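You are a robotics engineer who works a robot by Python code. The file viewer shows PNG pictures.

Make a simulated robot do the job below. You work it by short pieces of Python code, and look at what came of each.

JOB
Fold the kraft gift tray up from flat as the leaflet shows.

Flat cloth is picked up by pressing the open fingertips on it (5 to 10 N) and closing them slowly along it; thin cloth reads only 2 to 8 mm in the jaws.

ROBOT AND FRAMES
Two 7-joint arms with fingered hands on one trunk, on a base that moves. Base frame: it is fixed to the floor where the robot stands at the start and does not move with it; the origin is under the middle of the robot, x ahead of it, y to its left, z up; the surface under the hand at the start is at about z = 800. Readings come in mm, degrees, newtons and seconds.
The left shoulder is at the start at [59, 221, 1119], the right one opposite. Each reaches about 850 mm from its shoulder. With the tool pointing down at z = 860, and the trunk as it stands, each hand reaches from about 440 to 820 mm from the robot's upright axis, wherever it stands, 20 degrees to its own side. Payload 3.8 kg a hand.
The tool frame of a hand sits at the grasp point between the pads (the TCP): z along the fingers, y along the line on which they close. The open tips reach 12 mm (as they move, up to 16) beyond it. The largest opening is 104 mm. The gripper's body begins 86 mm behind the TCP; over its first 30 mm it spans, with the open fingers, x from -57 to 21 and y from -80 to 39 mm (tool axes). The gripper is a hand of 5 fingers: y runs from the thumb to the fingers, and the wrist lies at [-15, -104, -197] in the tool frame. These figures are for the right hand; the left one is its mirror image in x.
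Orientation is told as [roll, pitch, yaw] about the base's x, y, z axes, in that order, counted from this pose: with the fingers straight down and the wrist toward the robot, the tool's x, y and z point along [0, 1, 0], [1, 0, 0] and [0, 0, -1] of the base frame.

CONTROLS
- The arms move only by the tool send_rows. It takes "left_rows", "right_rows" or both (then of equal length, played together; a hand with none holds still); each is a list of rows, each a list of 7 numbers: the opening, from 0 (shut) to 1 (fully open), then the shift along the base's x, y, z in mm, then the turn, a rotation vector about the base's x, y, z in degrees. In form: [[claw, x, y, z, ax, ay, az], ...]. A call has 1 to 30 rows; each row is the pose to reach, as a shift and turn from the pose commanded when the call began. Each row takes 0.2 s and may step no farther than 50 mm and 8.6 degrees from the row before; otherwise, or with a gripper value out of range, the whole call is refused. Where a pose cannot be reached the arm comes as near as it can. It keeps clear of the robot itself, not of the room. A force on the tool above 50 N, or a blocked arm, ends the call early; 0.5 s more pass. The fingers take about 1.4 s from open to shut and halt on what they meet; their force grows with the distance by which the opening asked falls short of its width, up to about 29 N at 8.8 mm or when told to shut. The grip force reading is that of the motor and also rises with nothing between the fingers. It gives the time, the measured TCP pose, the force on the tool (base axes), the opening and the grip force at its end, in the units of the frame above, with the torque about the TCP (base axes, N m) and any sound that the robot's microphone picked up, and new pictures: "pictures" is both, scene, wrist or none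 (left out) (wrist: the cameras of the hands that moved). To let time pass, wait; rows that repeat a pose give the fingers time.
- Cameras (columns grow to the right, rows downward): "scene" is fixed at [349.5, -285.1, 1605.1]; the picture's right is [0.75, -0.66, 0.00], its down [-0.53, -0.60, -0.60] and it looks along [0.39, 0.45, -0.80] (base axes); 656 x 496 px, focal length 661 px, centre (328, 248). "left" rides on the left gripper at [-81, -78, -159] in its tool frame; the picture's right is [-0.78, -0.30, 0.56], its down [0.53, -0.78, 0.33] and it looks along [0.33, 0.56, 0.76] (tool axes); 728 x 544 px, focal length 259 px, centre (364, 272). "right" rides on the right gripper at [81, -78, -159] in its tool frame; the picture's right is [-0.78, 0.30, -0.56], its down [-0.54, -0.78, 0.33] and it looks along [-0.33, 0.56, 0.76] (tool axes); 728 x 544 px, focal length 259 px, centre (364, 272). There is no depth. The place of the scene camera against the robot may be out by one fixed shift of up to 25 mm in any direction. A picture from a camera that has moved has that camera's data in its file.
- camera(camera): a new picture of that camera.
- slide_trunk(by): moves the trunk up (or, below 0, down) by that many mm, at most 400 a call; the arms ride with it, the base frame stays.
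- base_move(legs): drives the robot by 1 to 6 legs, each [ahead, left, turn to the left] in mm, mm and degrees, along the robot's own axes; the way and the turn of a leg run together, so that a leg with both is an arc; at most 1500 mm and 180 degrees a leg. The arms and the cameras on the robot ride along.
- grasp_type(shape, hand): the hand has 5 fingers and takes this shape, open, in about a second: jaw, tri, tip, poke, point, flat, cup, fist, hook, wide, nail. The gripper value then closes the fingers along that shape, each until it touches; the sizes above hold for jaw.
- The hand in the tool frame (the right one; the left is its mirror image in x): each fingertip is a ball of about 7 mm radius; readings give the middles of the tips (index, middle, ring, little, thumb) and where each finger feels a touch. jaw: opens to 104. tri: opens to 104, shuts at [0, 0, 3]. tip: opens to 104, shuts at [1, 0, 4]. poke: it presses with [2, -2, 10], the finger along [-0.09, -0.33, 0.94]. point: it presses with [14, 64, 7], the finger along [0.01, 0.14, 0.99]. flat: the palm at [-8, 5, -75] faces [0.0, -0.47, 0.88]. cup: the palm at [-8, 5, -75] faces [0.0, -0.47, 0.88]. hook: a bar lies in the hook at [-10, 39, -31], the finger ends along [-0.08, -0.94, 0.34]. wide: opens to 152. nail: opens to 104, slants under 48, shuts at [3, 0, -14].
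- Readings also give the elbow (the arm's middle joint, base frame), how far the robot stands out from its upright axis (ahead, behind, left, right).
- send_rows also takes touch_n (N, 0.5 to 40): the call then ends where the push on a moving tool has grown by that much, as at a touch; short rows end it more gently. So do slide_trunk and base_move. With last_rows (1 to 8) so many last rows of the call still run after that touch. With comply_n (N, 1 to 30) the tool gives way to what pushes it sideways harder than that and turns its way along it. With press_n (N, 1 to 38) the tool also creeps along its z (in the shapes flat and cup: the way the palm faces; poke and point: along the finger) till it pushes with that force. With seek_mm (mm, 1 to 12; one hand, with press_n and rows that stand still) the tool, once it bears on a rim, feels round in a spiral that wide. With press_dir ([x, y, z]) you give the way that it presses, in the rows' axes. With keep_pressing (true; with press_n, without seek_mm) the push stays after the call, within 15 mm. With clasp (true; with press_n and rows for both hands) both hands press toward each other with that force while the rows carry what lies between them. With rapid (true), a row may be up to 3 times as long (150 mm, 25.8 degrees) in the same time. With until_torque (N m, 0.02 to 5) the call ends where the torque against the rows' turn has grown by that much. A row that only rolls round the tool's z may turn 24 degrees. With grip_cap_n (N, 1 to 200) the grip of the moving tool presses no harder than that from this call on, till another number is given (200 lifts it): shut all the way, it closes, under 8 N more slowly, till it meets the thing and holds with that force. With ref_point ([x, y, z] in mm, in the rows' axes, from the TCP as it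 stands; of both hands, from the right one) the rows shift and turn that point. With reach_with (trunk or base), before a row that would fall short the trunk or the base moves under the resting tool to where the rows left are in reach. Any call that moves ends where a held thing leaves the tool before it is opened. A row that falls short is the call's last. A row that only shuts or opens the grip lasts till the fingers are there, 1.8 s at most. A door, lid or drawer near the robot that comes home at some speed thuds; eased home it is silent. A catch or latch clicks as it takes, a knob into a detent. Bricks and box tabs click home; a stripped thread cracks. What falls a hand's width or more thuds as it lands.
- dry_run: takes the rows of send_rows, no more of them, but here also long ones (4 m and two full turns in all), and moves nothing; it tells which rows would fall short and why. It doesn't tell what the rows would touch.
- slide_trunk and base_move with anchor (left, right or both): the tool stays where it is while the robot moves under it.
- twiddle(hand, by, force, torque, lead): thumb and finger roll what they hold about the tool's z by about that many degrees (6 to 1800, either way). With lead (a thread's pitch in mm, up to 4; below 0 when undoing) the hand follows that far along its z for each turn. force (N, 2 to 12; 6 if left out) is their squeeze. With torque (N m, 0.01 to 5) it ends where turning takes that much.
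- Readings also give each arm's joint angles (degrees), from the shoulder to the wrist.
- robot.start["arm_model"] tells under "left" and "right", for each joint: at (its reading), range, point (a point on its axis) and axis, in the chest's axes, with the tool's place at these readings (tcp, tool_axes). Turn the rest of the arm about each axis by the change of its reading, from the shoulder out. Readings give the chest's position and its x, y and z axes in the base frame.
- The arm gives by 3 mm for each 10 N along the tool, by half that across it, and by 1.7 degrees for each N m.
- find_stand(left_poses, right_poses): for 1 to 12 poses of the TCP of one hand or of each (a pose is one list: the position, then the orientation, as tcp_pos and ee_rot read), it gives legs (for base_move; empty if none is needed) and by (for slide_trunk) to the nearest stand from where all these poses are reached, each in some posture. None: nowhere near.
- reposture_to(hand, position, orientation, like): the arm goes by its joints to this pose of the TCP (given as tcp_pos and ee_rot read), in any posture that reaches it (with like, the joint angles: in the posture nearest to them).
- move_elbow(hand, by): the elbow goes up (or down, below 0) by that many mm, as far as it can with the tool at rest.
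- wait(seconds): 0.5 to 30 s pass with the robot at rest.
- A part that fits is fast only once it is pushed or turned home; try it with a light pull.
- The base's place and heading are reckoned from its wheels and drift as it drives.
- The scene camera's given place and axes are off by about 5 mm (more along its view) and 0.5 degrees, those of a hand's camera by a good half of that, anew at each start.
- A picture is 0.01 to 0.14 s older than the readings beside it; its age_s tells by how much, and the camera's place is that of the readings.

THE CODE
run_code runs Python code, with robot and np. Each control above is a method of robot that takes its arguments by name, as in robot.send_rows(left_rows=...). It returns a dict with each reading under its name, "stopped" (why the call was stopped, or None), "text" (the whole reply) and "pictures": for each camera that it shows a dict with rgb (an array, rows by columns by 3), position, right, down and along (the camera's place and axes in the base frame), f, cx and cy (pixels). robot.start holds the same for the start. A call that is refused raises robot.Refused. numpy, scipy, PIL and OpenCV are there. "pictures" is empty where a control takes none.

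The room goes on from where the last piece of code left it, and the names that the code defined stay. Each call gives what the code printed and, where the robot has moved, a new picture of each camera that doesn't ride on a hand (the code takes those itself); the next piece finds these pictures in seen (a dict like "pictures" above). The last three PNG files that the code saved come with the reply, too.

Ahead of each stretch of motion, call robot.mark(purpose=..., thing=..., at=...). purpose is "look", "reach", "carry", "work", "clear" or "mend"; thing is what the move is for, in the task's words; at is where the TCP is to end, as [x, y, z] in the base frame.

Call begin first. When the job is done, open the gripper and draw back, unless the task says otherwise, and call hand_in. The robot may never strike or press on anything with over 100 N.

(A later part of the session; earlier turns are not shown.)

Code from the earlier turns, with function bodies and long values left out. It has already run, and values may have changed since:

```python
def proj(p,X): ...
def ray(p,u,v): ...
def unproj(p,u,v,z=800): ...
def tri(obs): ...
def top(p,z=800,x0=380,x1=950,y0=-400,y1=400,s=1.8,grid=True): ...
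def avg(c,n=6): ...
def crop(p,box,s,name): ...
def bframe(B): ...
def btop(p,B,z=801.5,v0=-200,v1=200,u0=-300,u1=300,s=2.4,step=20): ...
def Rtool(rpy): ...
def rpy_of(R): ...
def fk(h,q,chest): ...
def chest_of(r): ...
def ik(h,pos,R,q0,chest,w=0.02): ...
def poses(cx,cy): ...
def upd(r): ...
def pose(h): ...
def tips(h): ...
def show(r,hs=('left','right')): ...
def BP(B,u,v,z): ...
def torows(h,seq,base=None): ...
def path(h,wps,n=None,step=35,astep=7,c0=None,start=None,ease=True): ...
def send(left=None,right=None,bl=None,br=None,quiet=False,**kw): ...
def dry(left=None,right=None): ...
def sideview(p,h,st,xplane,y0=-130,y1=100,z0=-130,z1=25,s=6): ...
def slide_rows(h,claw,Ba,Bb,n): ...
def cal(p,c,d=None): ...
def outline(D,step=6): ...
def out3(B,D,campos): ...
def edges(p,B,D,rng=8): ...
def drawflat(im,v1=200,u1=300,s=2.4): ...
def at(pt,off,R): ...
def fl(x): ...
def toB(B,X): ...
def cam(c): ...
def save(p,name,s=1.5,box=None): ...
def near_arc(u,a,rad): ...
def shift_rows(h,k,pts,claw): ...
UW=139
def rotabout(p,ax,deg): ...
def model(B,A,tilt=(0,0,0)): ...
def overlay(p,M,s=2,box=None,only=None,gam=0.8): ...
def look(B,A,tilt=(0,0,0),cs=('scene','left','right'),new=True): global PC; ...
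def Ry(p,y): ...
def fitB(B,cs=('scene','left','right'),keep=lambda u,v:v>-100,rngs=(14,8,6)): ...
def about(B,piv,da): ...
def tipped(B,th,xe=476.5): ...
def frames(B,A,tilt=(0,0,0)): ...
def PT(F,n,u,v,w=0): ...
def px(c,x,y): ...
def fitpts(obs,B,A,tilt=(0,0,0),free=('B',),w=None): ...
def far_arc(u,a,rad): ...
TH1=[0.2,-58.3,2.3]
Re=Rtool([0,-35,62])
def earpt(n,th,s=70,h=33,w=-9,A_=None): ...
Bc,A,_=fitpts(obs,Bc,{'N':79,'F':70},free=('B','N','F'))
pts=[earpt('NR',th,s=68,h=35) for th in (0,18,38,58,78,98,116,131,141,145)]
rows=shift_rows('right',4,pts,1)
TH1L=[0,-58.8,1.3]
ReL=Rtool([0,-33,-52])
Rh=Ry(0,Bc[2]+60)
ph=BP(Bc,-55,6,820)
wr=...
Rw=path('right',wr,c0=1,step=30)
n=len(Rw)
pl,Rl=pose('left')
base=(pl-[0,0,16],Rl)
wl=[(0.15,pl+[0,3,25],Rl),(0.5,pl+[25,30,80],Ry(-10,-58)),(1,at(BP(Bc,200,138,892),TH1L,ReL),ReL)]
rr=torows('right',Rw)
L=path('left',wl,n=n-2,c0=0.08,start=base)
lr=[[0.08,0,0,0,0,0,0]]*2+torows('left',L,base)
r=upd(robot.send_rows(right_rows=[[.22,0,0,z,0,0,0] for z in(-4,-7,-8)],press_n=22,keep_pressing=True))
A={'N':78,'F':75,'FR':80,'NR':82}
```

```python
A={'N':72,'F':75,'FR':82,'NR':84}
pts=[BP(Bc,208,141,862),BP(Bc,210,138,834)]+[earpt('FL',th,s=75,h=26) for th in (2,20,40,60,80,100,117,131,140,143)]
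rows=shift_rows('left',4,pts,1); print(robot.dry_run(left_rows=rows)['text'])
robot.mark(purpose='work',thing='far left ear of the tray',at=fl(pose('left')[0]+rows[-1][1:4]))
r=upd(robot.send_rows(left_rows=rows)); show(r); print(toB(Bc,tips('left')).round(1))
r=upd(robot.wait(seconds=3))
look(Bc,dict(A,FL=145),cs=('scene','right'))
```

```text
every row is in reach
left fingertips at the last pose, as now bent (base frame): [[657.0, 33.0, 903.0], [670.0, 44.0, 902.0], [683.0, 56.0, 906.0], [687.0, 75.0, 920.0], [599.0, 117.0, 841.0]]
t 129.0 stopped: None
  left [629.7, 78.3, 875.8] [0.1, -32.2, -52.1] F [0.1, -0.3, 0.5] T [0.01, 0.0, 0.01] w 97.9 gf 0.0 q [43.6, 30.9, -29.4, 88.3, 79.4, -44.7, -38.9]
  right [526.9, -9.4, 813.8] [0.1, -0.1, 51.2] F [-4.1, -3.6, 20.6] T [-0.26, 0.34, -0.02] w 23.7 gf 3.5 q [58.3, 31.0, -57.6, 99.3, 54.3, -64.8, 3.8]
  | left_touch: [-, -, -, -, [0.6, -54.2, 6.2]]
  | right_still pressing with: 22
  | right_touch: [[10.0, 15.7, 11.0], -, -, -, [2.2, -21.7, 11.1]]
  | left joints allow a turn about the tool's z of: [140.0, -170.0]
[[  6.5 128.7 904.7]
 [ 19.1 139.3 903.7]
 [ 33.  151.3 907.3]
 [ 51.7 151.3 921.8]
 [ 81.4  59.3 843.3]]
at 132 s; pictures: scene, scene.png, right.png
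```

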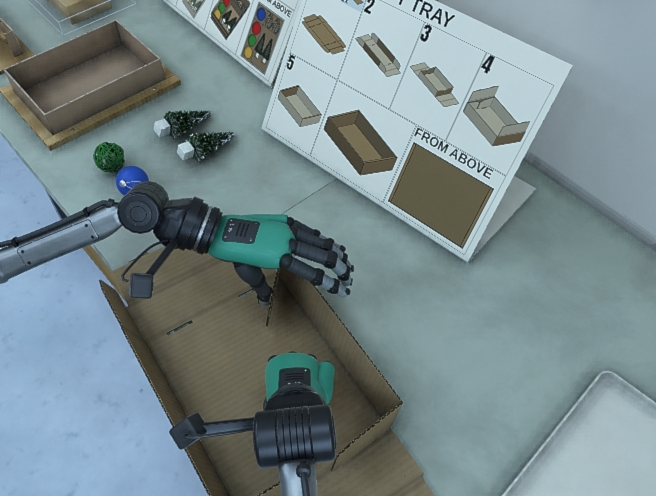

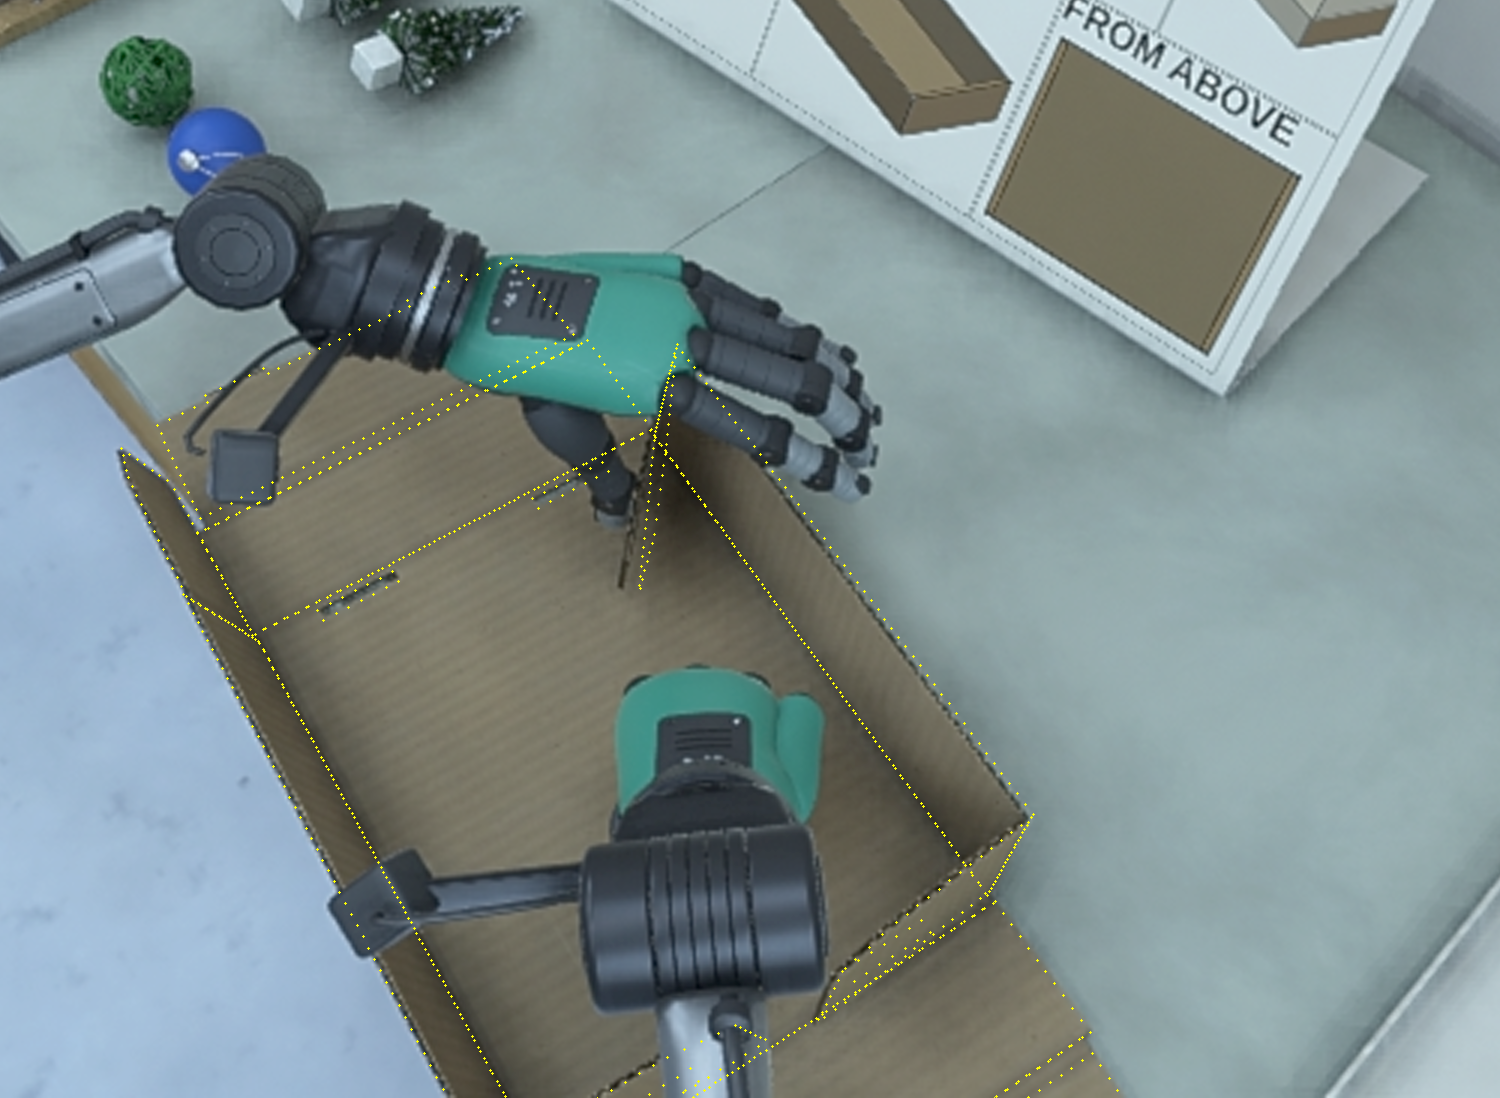

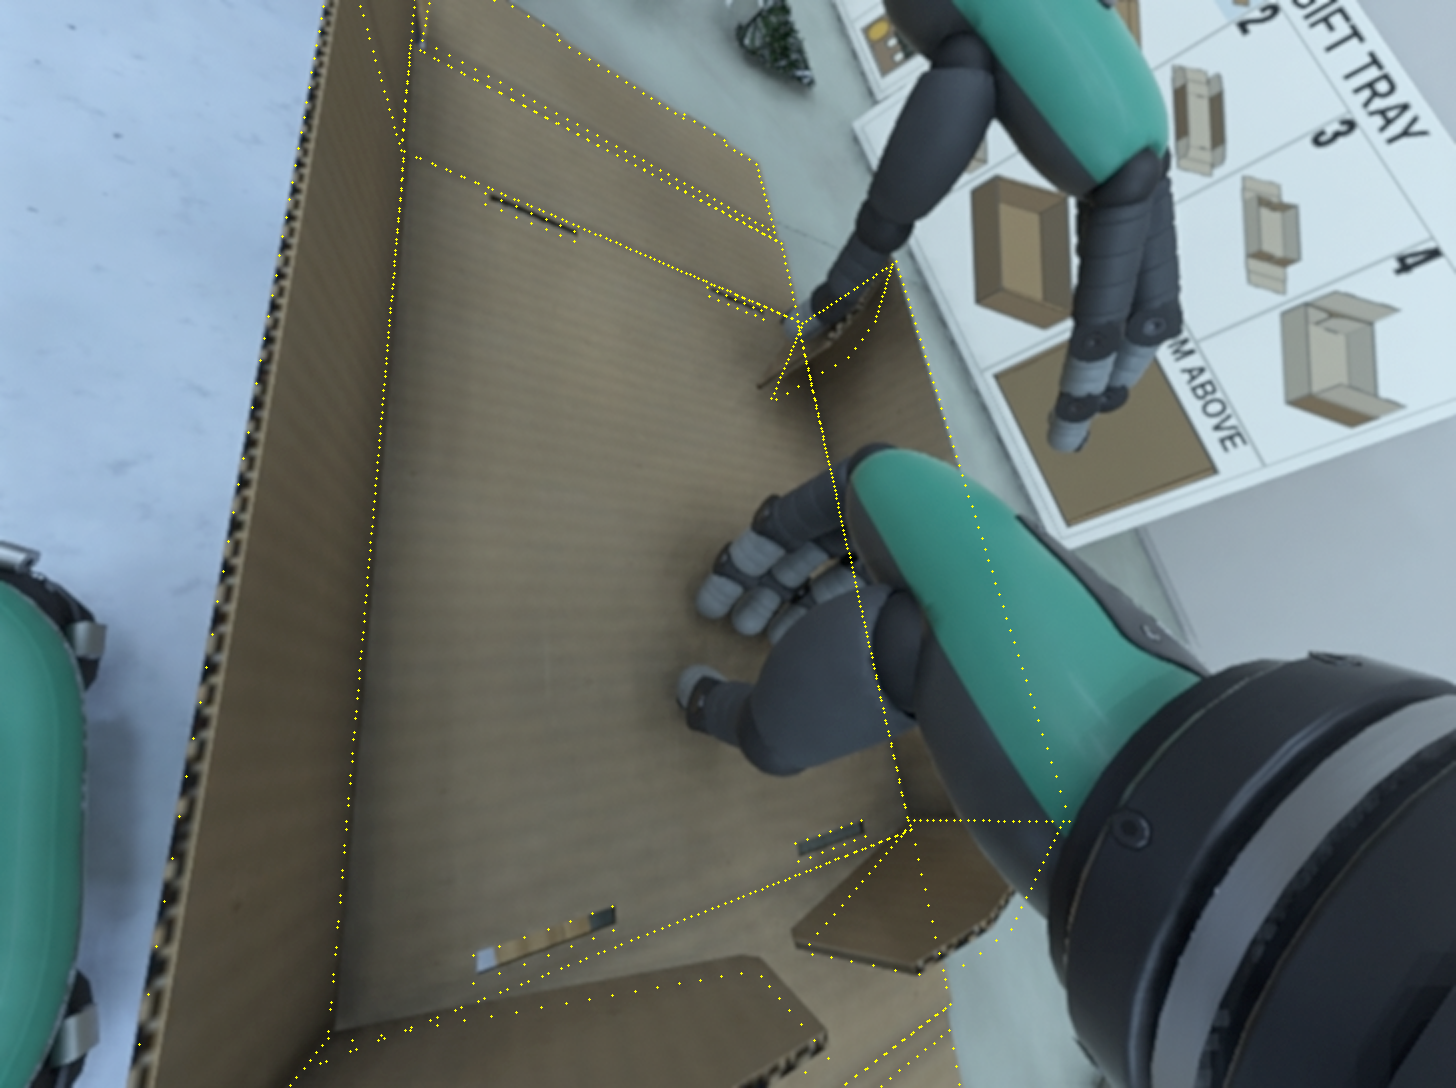

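```python
A={'N':73,'F':77,'FR':82,'NR':84,'FL':78}
way=[earpt('FL',113,s=75,h=26),earpt('FL',78,s=75,h=26),BP(Bc,198,10,841),BP(Bc,240,-50,839),BP(Bc,253,-110,834),BP(Bc,236,-137,830),BP(Bc,212,-133,828)]
L=path('left',[(1,at(p,TH1L,ReL),ReL) for p in way],step=38,ease=False)
L+=[(1,at(earpt('NL',th,s=75,h=26),TH1L,ReL),ReL) for th in (6,24,43,62,82,102,119,133,142,146)]
print(len(L)); dry(L)
robot.mark(purpose='work',thing='near left ear of the tray',at=fl(L[-1][1]))
r=send(L); print(toB(Bc,tips('left')).round(1))
r=upd(robot.wait(seconds=3))
look(Bc,dict(A,NL=145))
```

```text
19
every row is in reach
left fingertips at the last pose, as now bent (base frame): [[537.0, 50.0, 903.0], [550.0, 60.0, 901.0], [563.0, 72.0, 905.0], [567.0, 91.0, 919.0], [477.0, 136.0, 840.0]]
t 137.4 stopped: None
  left [509.7, 94.2, 872.6] [-0.4, -32.8, -52.0] F [0.4, 0.0, -0.2] T [0.01, -0.01, 0.02] w 93.2 gf 0.0 q [21.7, 47.0, -22.5, 117.2, 75.9, -37.4, -27.1]
  right [528.2, -7.8, 813.4] [0.0, -1.2, 51.2] F [0.5, 1.2, 22.6] T [0.12, 0.1, 0.0] w 21.4 gf 1.2 q [57.8, 31.1, -57.5, 99.3, 54.0, -63.5, 3.6]
  | right_still pressing with: 22
  | right_touch: [[11.0, 12.2, 10.0], [-7.3, 13.0, 10.0], -, -, [4.4, -11.0, 9.9]]
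  | left joints allow a turn about the tool's z of: [180.0, -120.0]
[[  4.5   7.4 902.1]
 [ 17.   18.1 900.9]
 [ 30.9  30.2 904.4]
 [ 49.8  30.2 918.7]
 [ 74.6 -59.7 840.8]]
at 143 s; pictures: scene, scene.png, left.png, right.png
```

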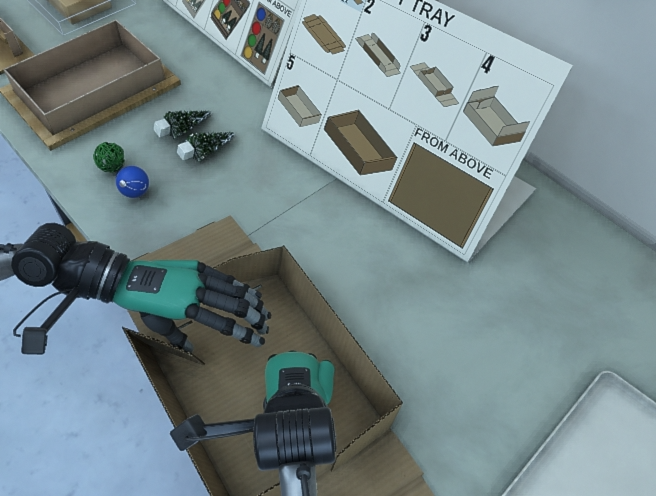

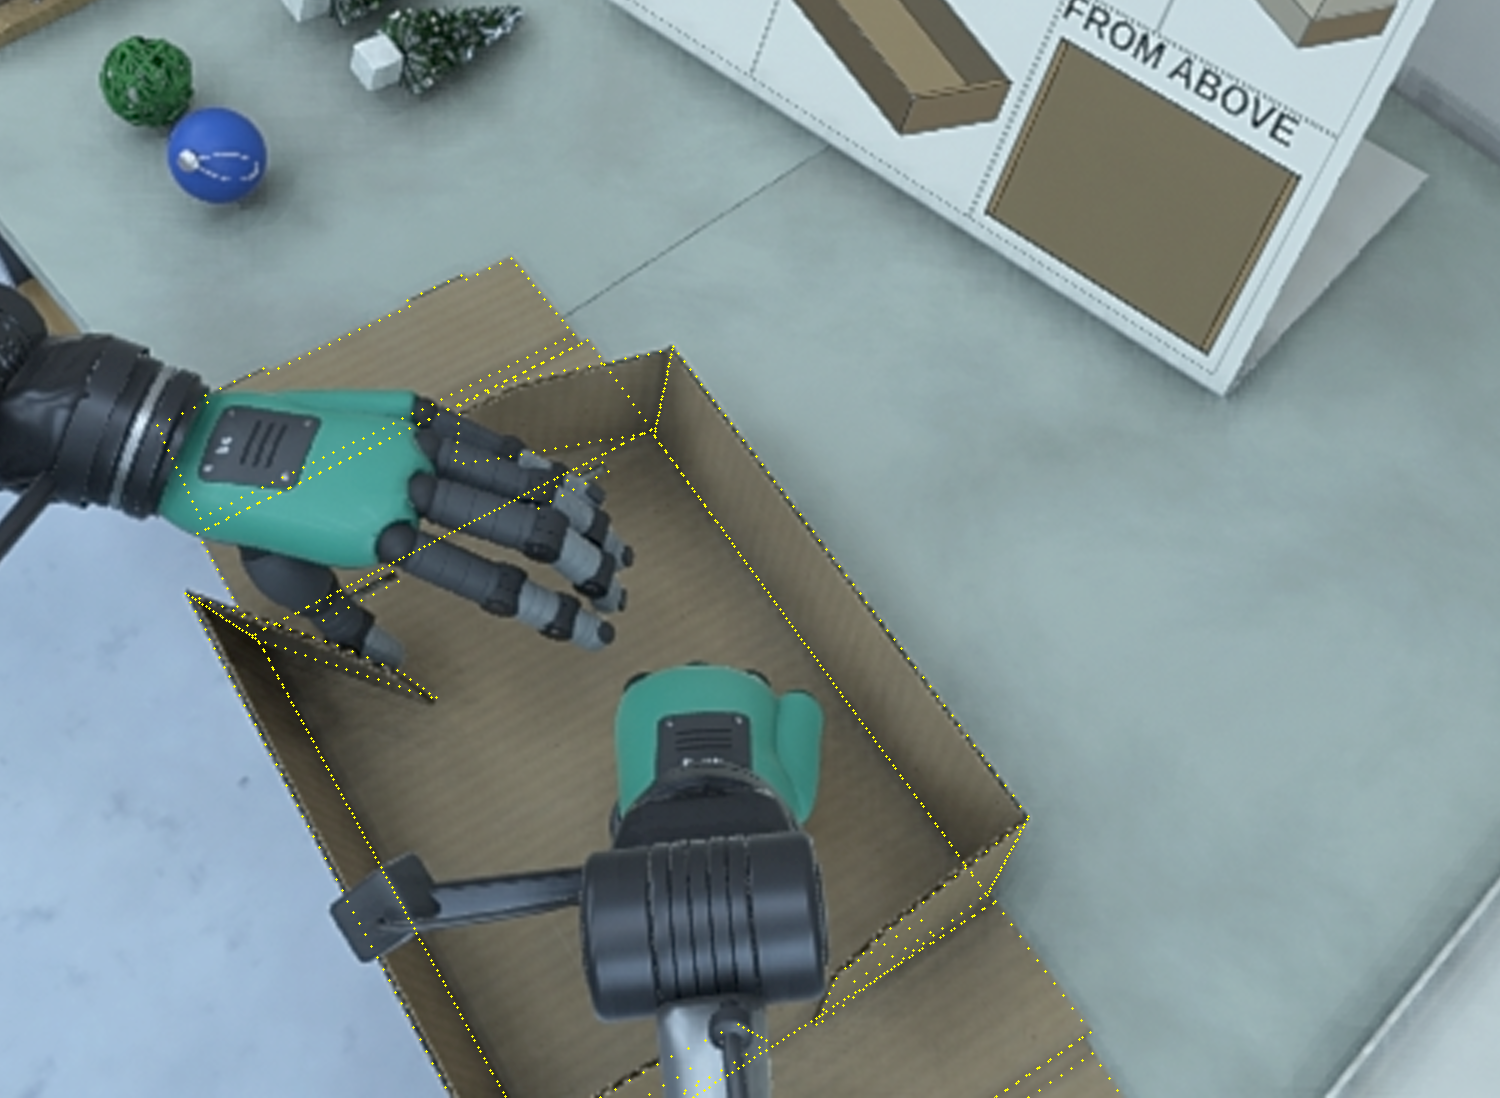

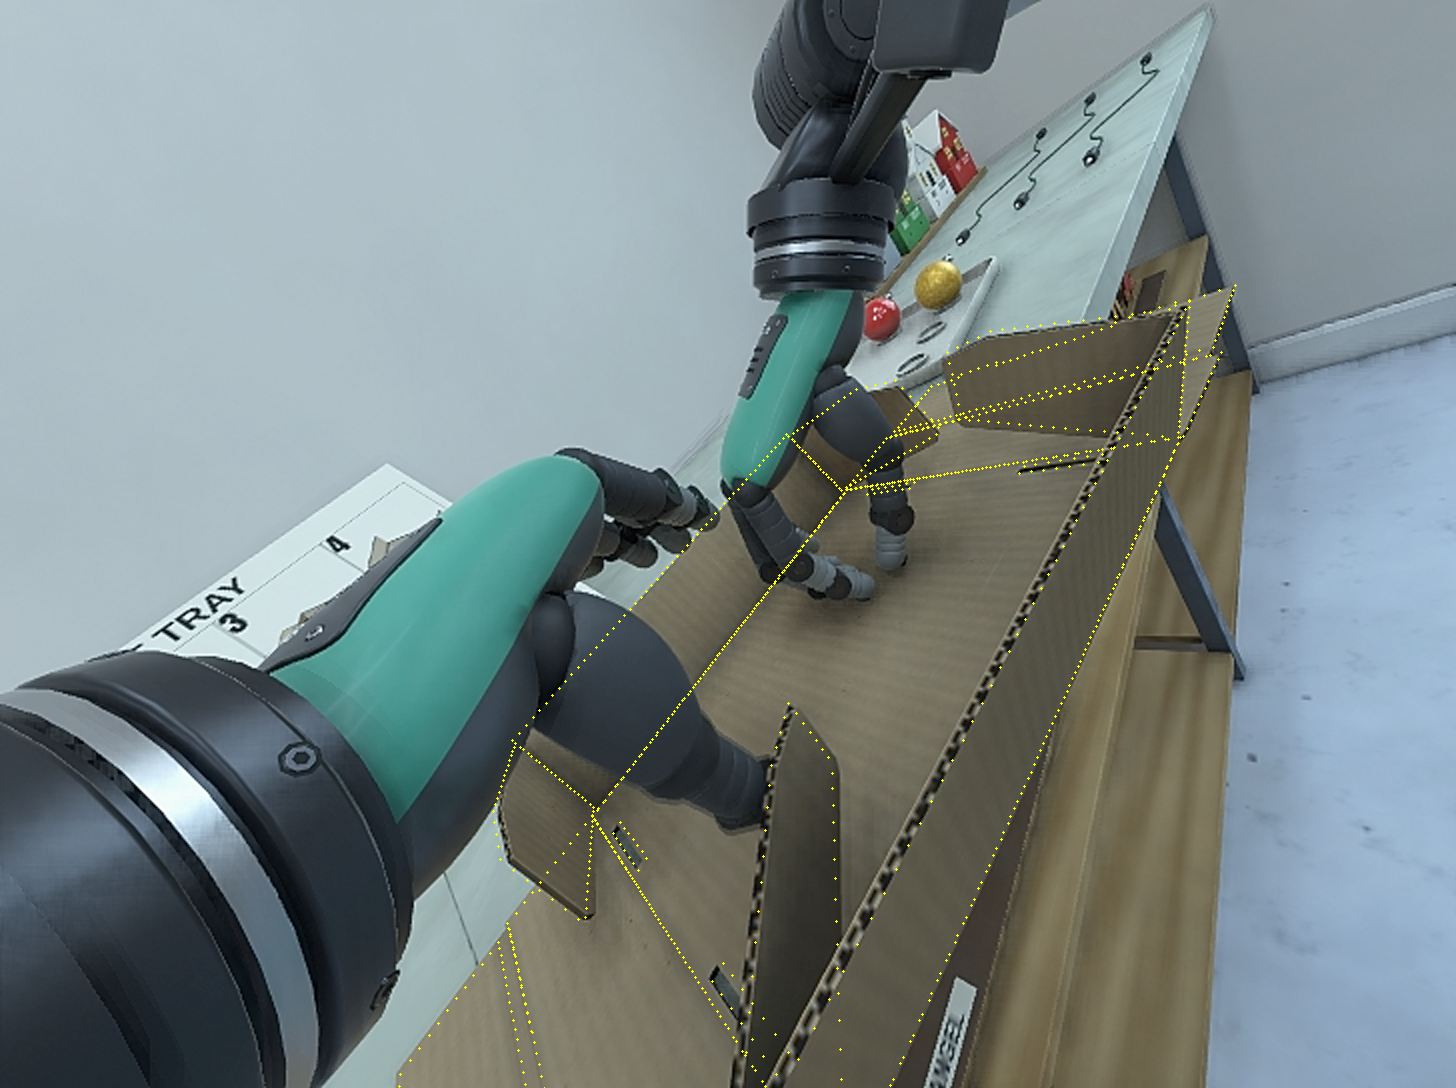

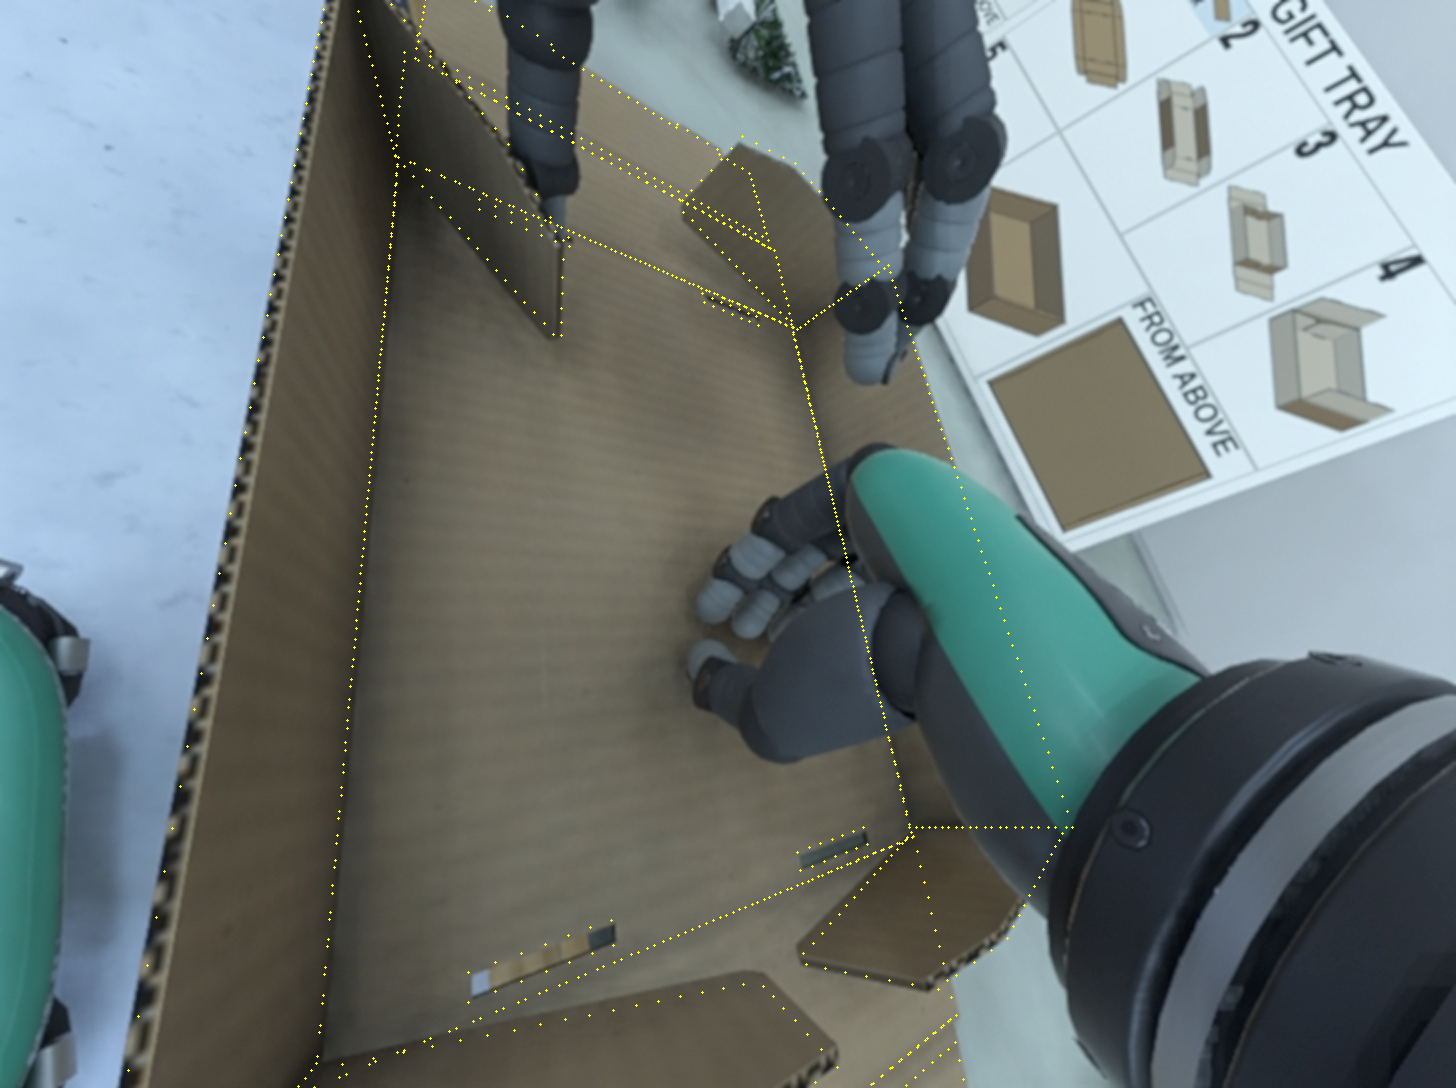

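```python
A={'N':74,'F':77,'FR':82,'NR':84,'FL':78,'NL':82}
def thumb(c): return [0.3,-(7.5+c*52),2.5]
def fing(c): return [0,7+c*52,4]
def W(c,pt,R): return (c,at(pt,thumb(c),R),R)
Ru=Ry(-55,Bc[2])
wl=[W(1,earpt('NL',114,s=75,h=26),ReL),W(1,earpt('NL',78,s=75,h=26),Ry(-35,-47)),W(0.9,BP(Bc,192,-70,840),Ry(-43,-32)),W(0.7,BP(Bc,196,-122,826),Ry(-51,-16)),W(0.6,BP(Bc,194,-128,795),Ry(-55,-10)),W(0.6,BP(Bc,193,-112,780),Ru)]
L=path('left',wl,c0=1,step=30); print(len(L)); dry(L)
for c,p,R in L: print(round(c,2),toB(Bc,p+R@thumb(c)).round(),toB(Bc,p+R@(np.array(fing(c))+[-6,0,0])).round())
```

```text
11
every row is in reach
left fingertips at the last pose, as now bent (base frame): [[503.0, 239.0, 860.0], [506.0, 256.0, 859.0], [505.0, 273.0, 862.0], [490.0, 290.0, 870.0], [436.0, 255.0, 764.0]]
1.0 [ 92. -49. 843.] [ 18.  19. 906.]
1.0 [111. -40. 847.] [ 38.  29. 910.]
1.0 [137. -38. 847.] [ 68.  33. 912.]
0.99 [163. -41. 846.] [100.  32. 914.]
0.95 [181. -53. 844.] [131.  19. 914.]
0.9 [192. -71. 840.] [155.   0. 912.]
0.81 [196. -94. 836.] [171. -30. 907.]
0.73 [ 197. -117.  829.] [180. -60. 897.]
0.65 [ 195. -127.  813.] [185. -76. 878.]
0.6 [ 194. -127.  792.] [187. -82. 854.]
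0.6 [ 193. -112.  780.] [187. -67. 842.]
at 143 s; pictures: scene
```

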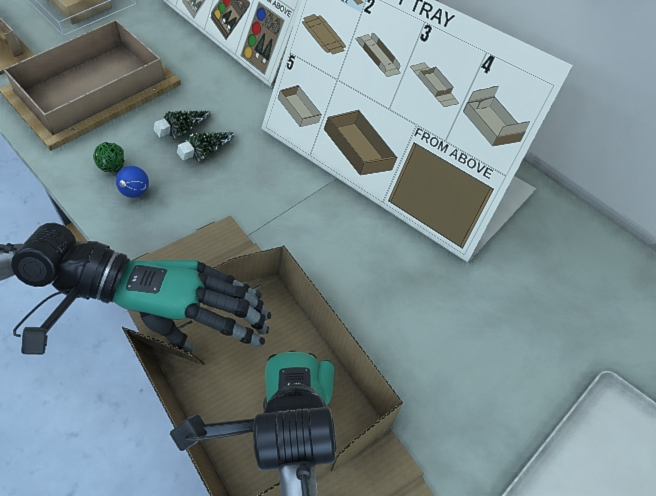

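```python
robot.mark(purpose='reach',thing='left end wall of the tray',at=fl(L[-1][1]))
r=send(L); print(r['left_fingertips']); print(toB(Bc,tips('left')).round(1))
look(Bc,A)
```

```text
t 145.7 stopped: None
  left [467.5, 250.1, 813.8] [0.0, -55.4, -8.2] F [0.2, -0.9, 0.7] T [-0.01, 0.04, -0.04] w 64.3 gf 0.1 q [-25.7, 27.8, 2.2, 122.9, 58.0, 8.5, -34.0]
  right [528.1, -7.9, 813.5] [0.0, -1.2, 51.2] F [1.6, 1.4, 22.5] T [0.12, 0.06, 0.04] w 21.3 gf 0.1 q [57.9, 31.1, -57.4, 99.4, 54.0, -63.5, 3.7]
  | right_still pressing with: 22
  | right_touch: [[9.7, 13.2, 9.9], [-7.2, 13.1, 10.7], -, -, [4.8, -10.3, 11.1]]
  | left joints allow a turn about the tool's z of: [150.0, -20.0]
[[-6.2, 37.5, 4.0], [10.6, 38.7, 3.8], [27.1, 40.1, -0.1], [43.6, 41.4, -12.1], [-0.7, -40.3, 3.6]]
[[ 186.2  -67.   842.4]
 [ 203.   -66.7  843.5]
 [ 219.5  -69.2  846.9]
 [ 235.9  -78.5  854.7]
 [ 191.4 -111.6  778.6]]
at 146 s; pictures: scene, scene.png, left.png, right.png
```

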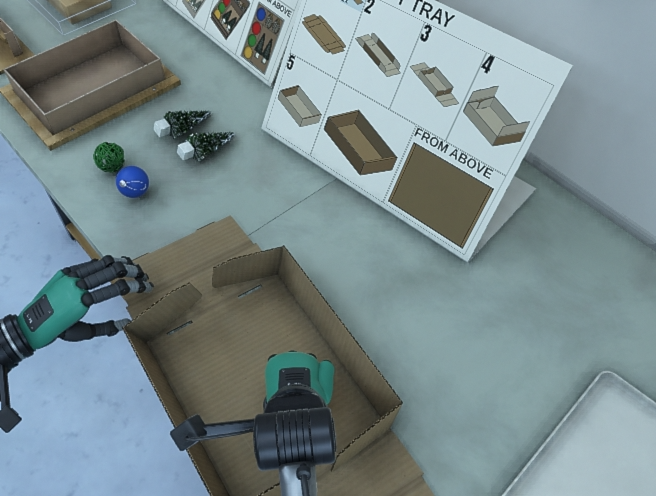

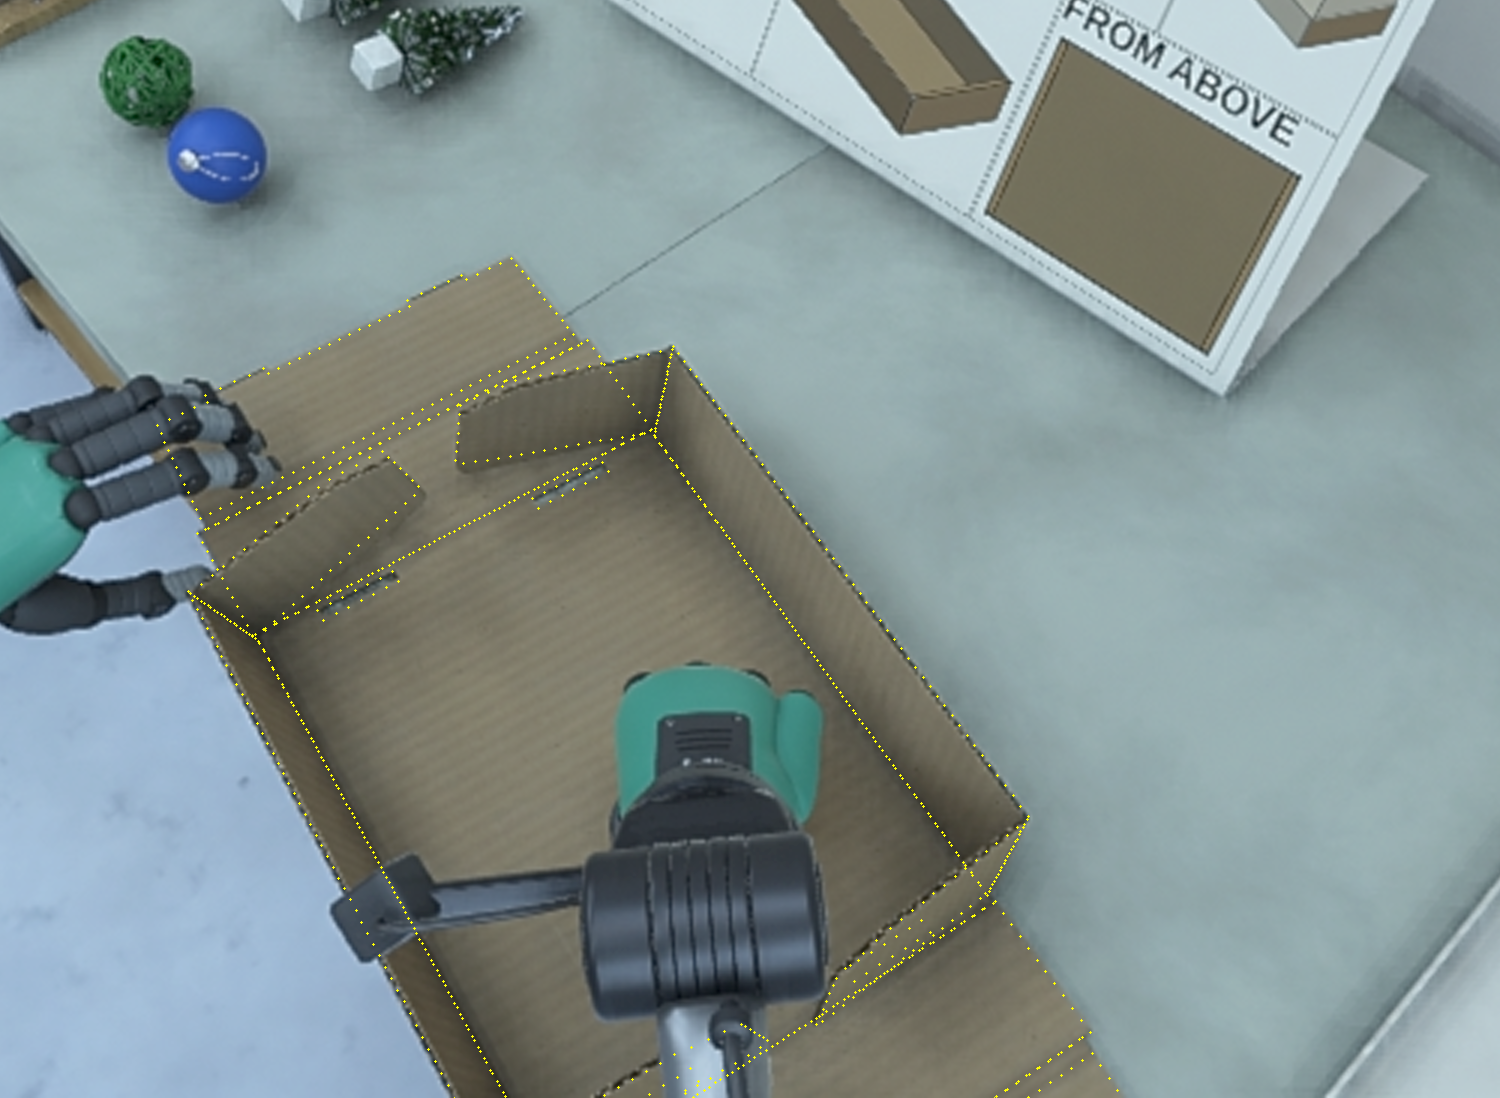

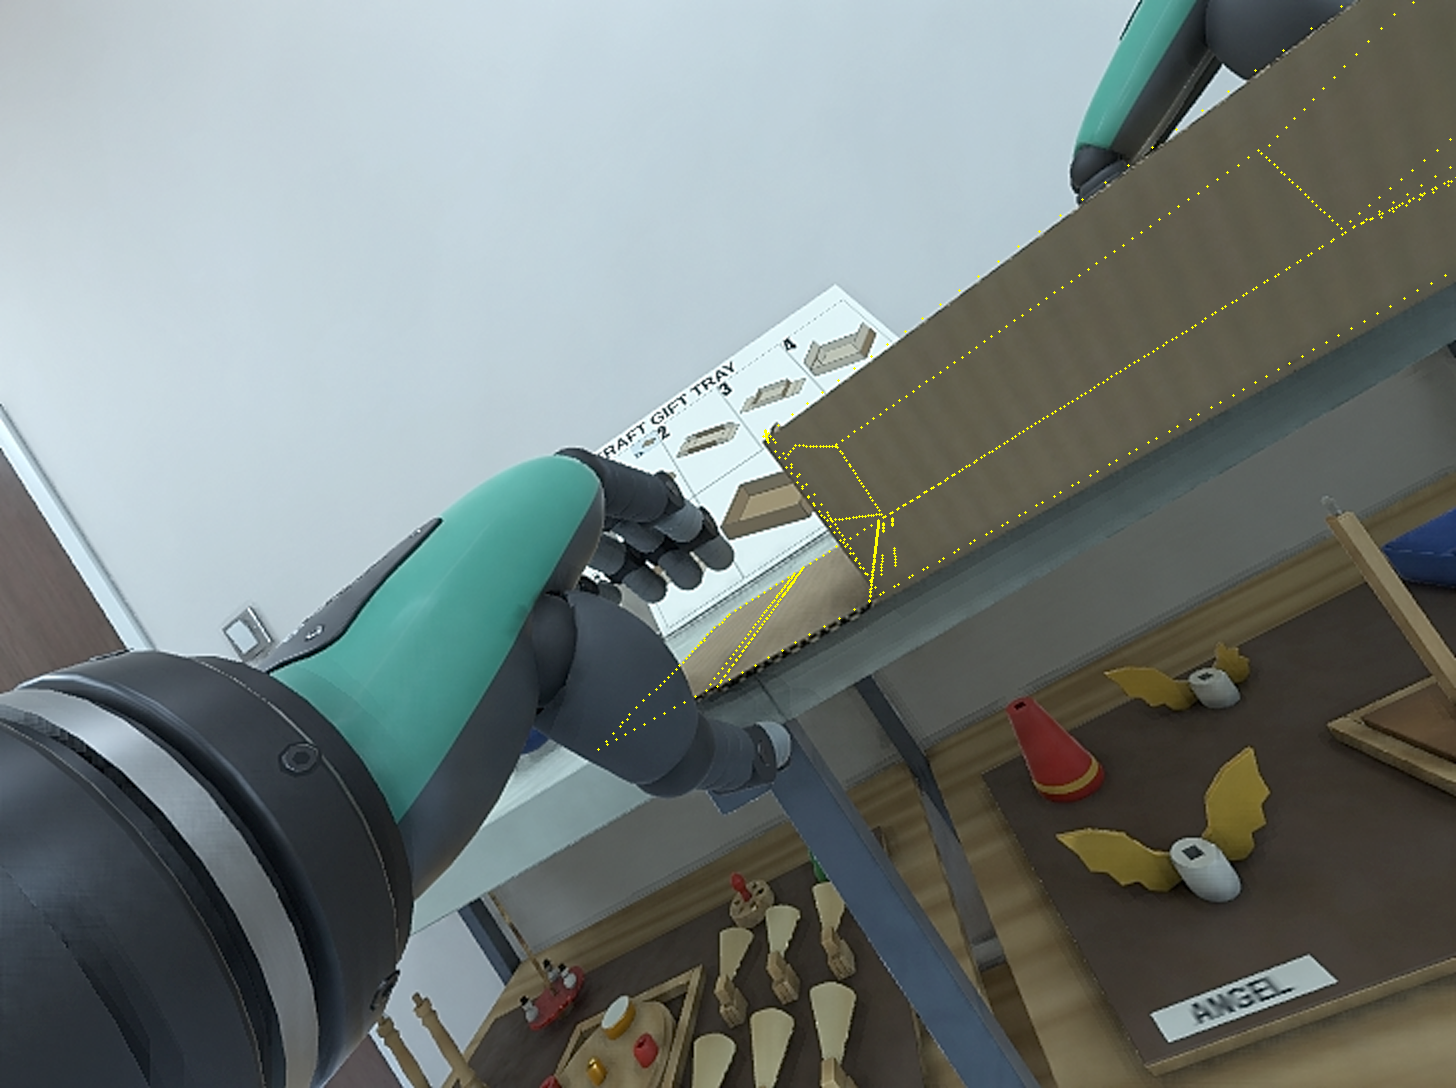

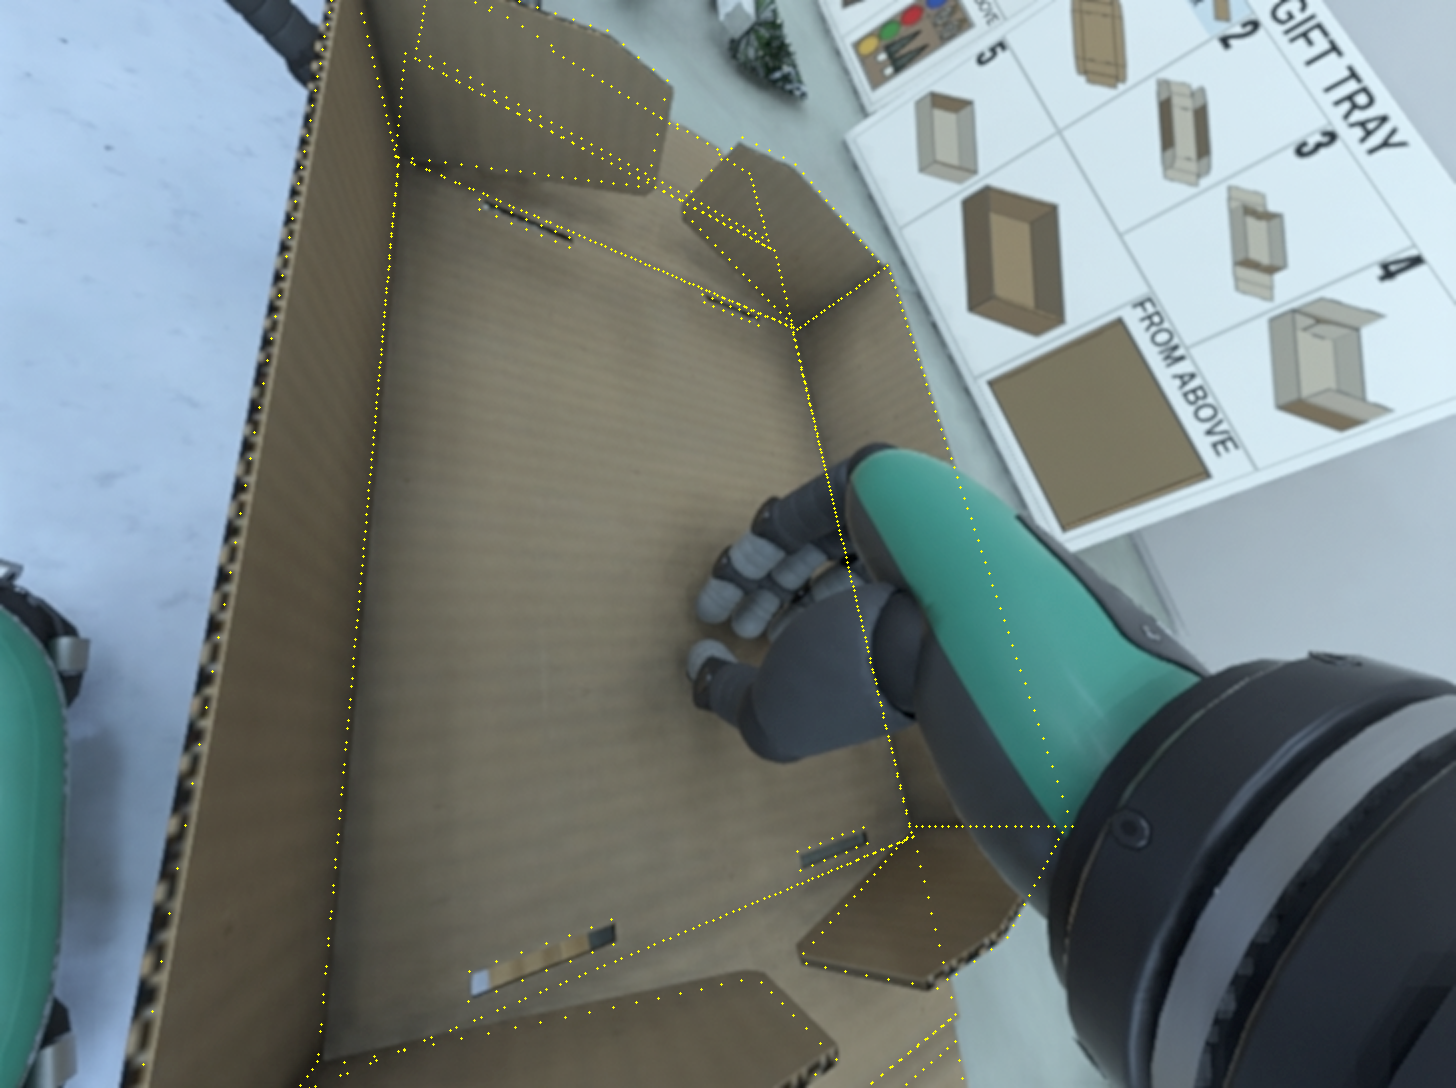

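```python
def end_arc(su,b,rad,v): return BP(Bc,su*(UW+rad*np.cos(np.radians(b))),v,802+rad*np.sin(np.radians(b)))
pts=[BP(Bc,193,-99,780),BP(Bc,193,-93.5,788),BP(Bc,193,-93,800),BP(Bc,195,-92.5,812)]+[end_arc(1,b,rr,v) for b,rr,v in((15,68,-88),(21,84,-86),(29,98,-85),(39,105,-85),(51,106,-85),(64,105,-85),(76,103,-85),(84,101,-85),(87,100,-85))]
rows=shift_rows('left',4,pts,0.6); print(robot.dry_run(left_rows=rows)['text'])
robot.mark(purpose='work',thing='left end wall of the tray',at=fl(pose('left')[0]+rows[-1][1:4]))
r=upd(robot.send_rows(left_rows=rows)); show(r); print(toB(Bc,tips('left')).round(1))
look(Bc,dict(A,L=88,FL=90,NL=90,L1=4,L2=4))
```

```text
every row is in reach
left fingertips at the last pose, as now bent (base frame): [[511.0, 190.0, 966.0], [514.0, 207.0, 967.0], [514.0, 224.0, 970.0], [507.0, 240.0, 977.0], [467.0, 202.0, 902.0]]
t 148.8 stopped: None
  left [488.2, 198.3, 936.1] [0.1, -55.3, -8.3] F [1.7, 1.4, 0.6] T [0.02, -0.01, -0.05] w 64.0 gf 0.1 q [-14.8, 5.1, 4.5, 140.7, 24.1, -25.1, -15.1]
  right [528.2, -7.9, 813.5] [0.0, -1.2, 51.2] F [0.9, 0.0, 22.4] T [0.12, 0.05, -0.01] w 21.3 gf 0.5 q [57.9, 31.1, -57.4, 99.4, 54.0, -63.6, 3.7]
  | left_touch: [-, -, -, -, [-7.2, -40.4, -0.8]]
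  | right_still pressing with: 22
  | right_touch: [[9.9, 11.9, 10.3], [-6.0, 12.3, 10.4], -, -, [3.6, -10.7, 9.8]]
  | left joints allow a turn about the tool's z of: [60.0, -10.0]
[[138.1 -38.8 964.6]
 [154.9 -38.4 965.8]
 [171.6 -41.8 968.2]
 [187.8 -50.1 977.1]
 [144.  -82.5 903.7]]
at 149 s; pictures: scene, scene.png, left.png, right.png
```

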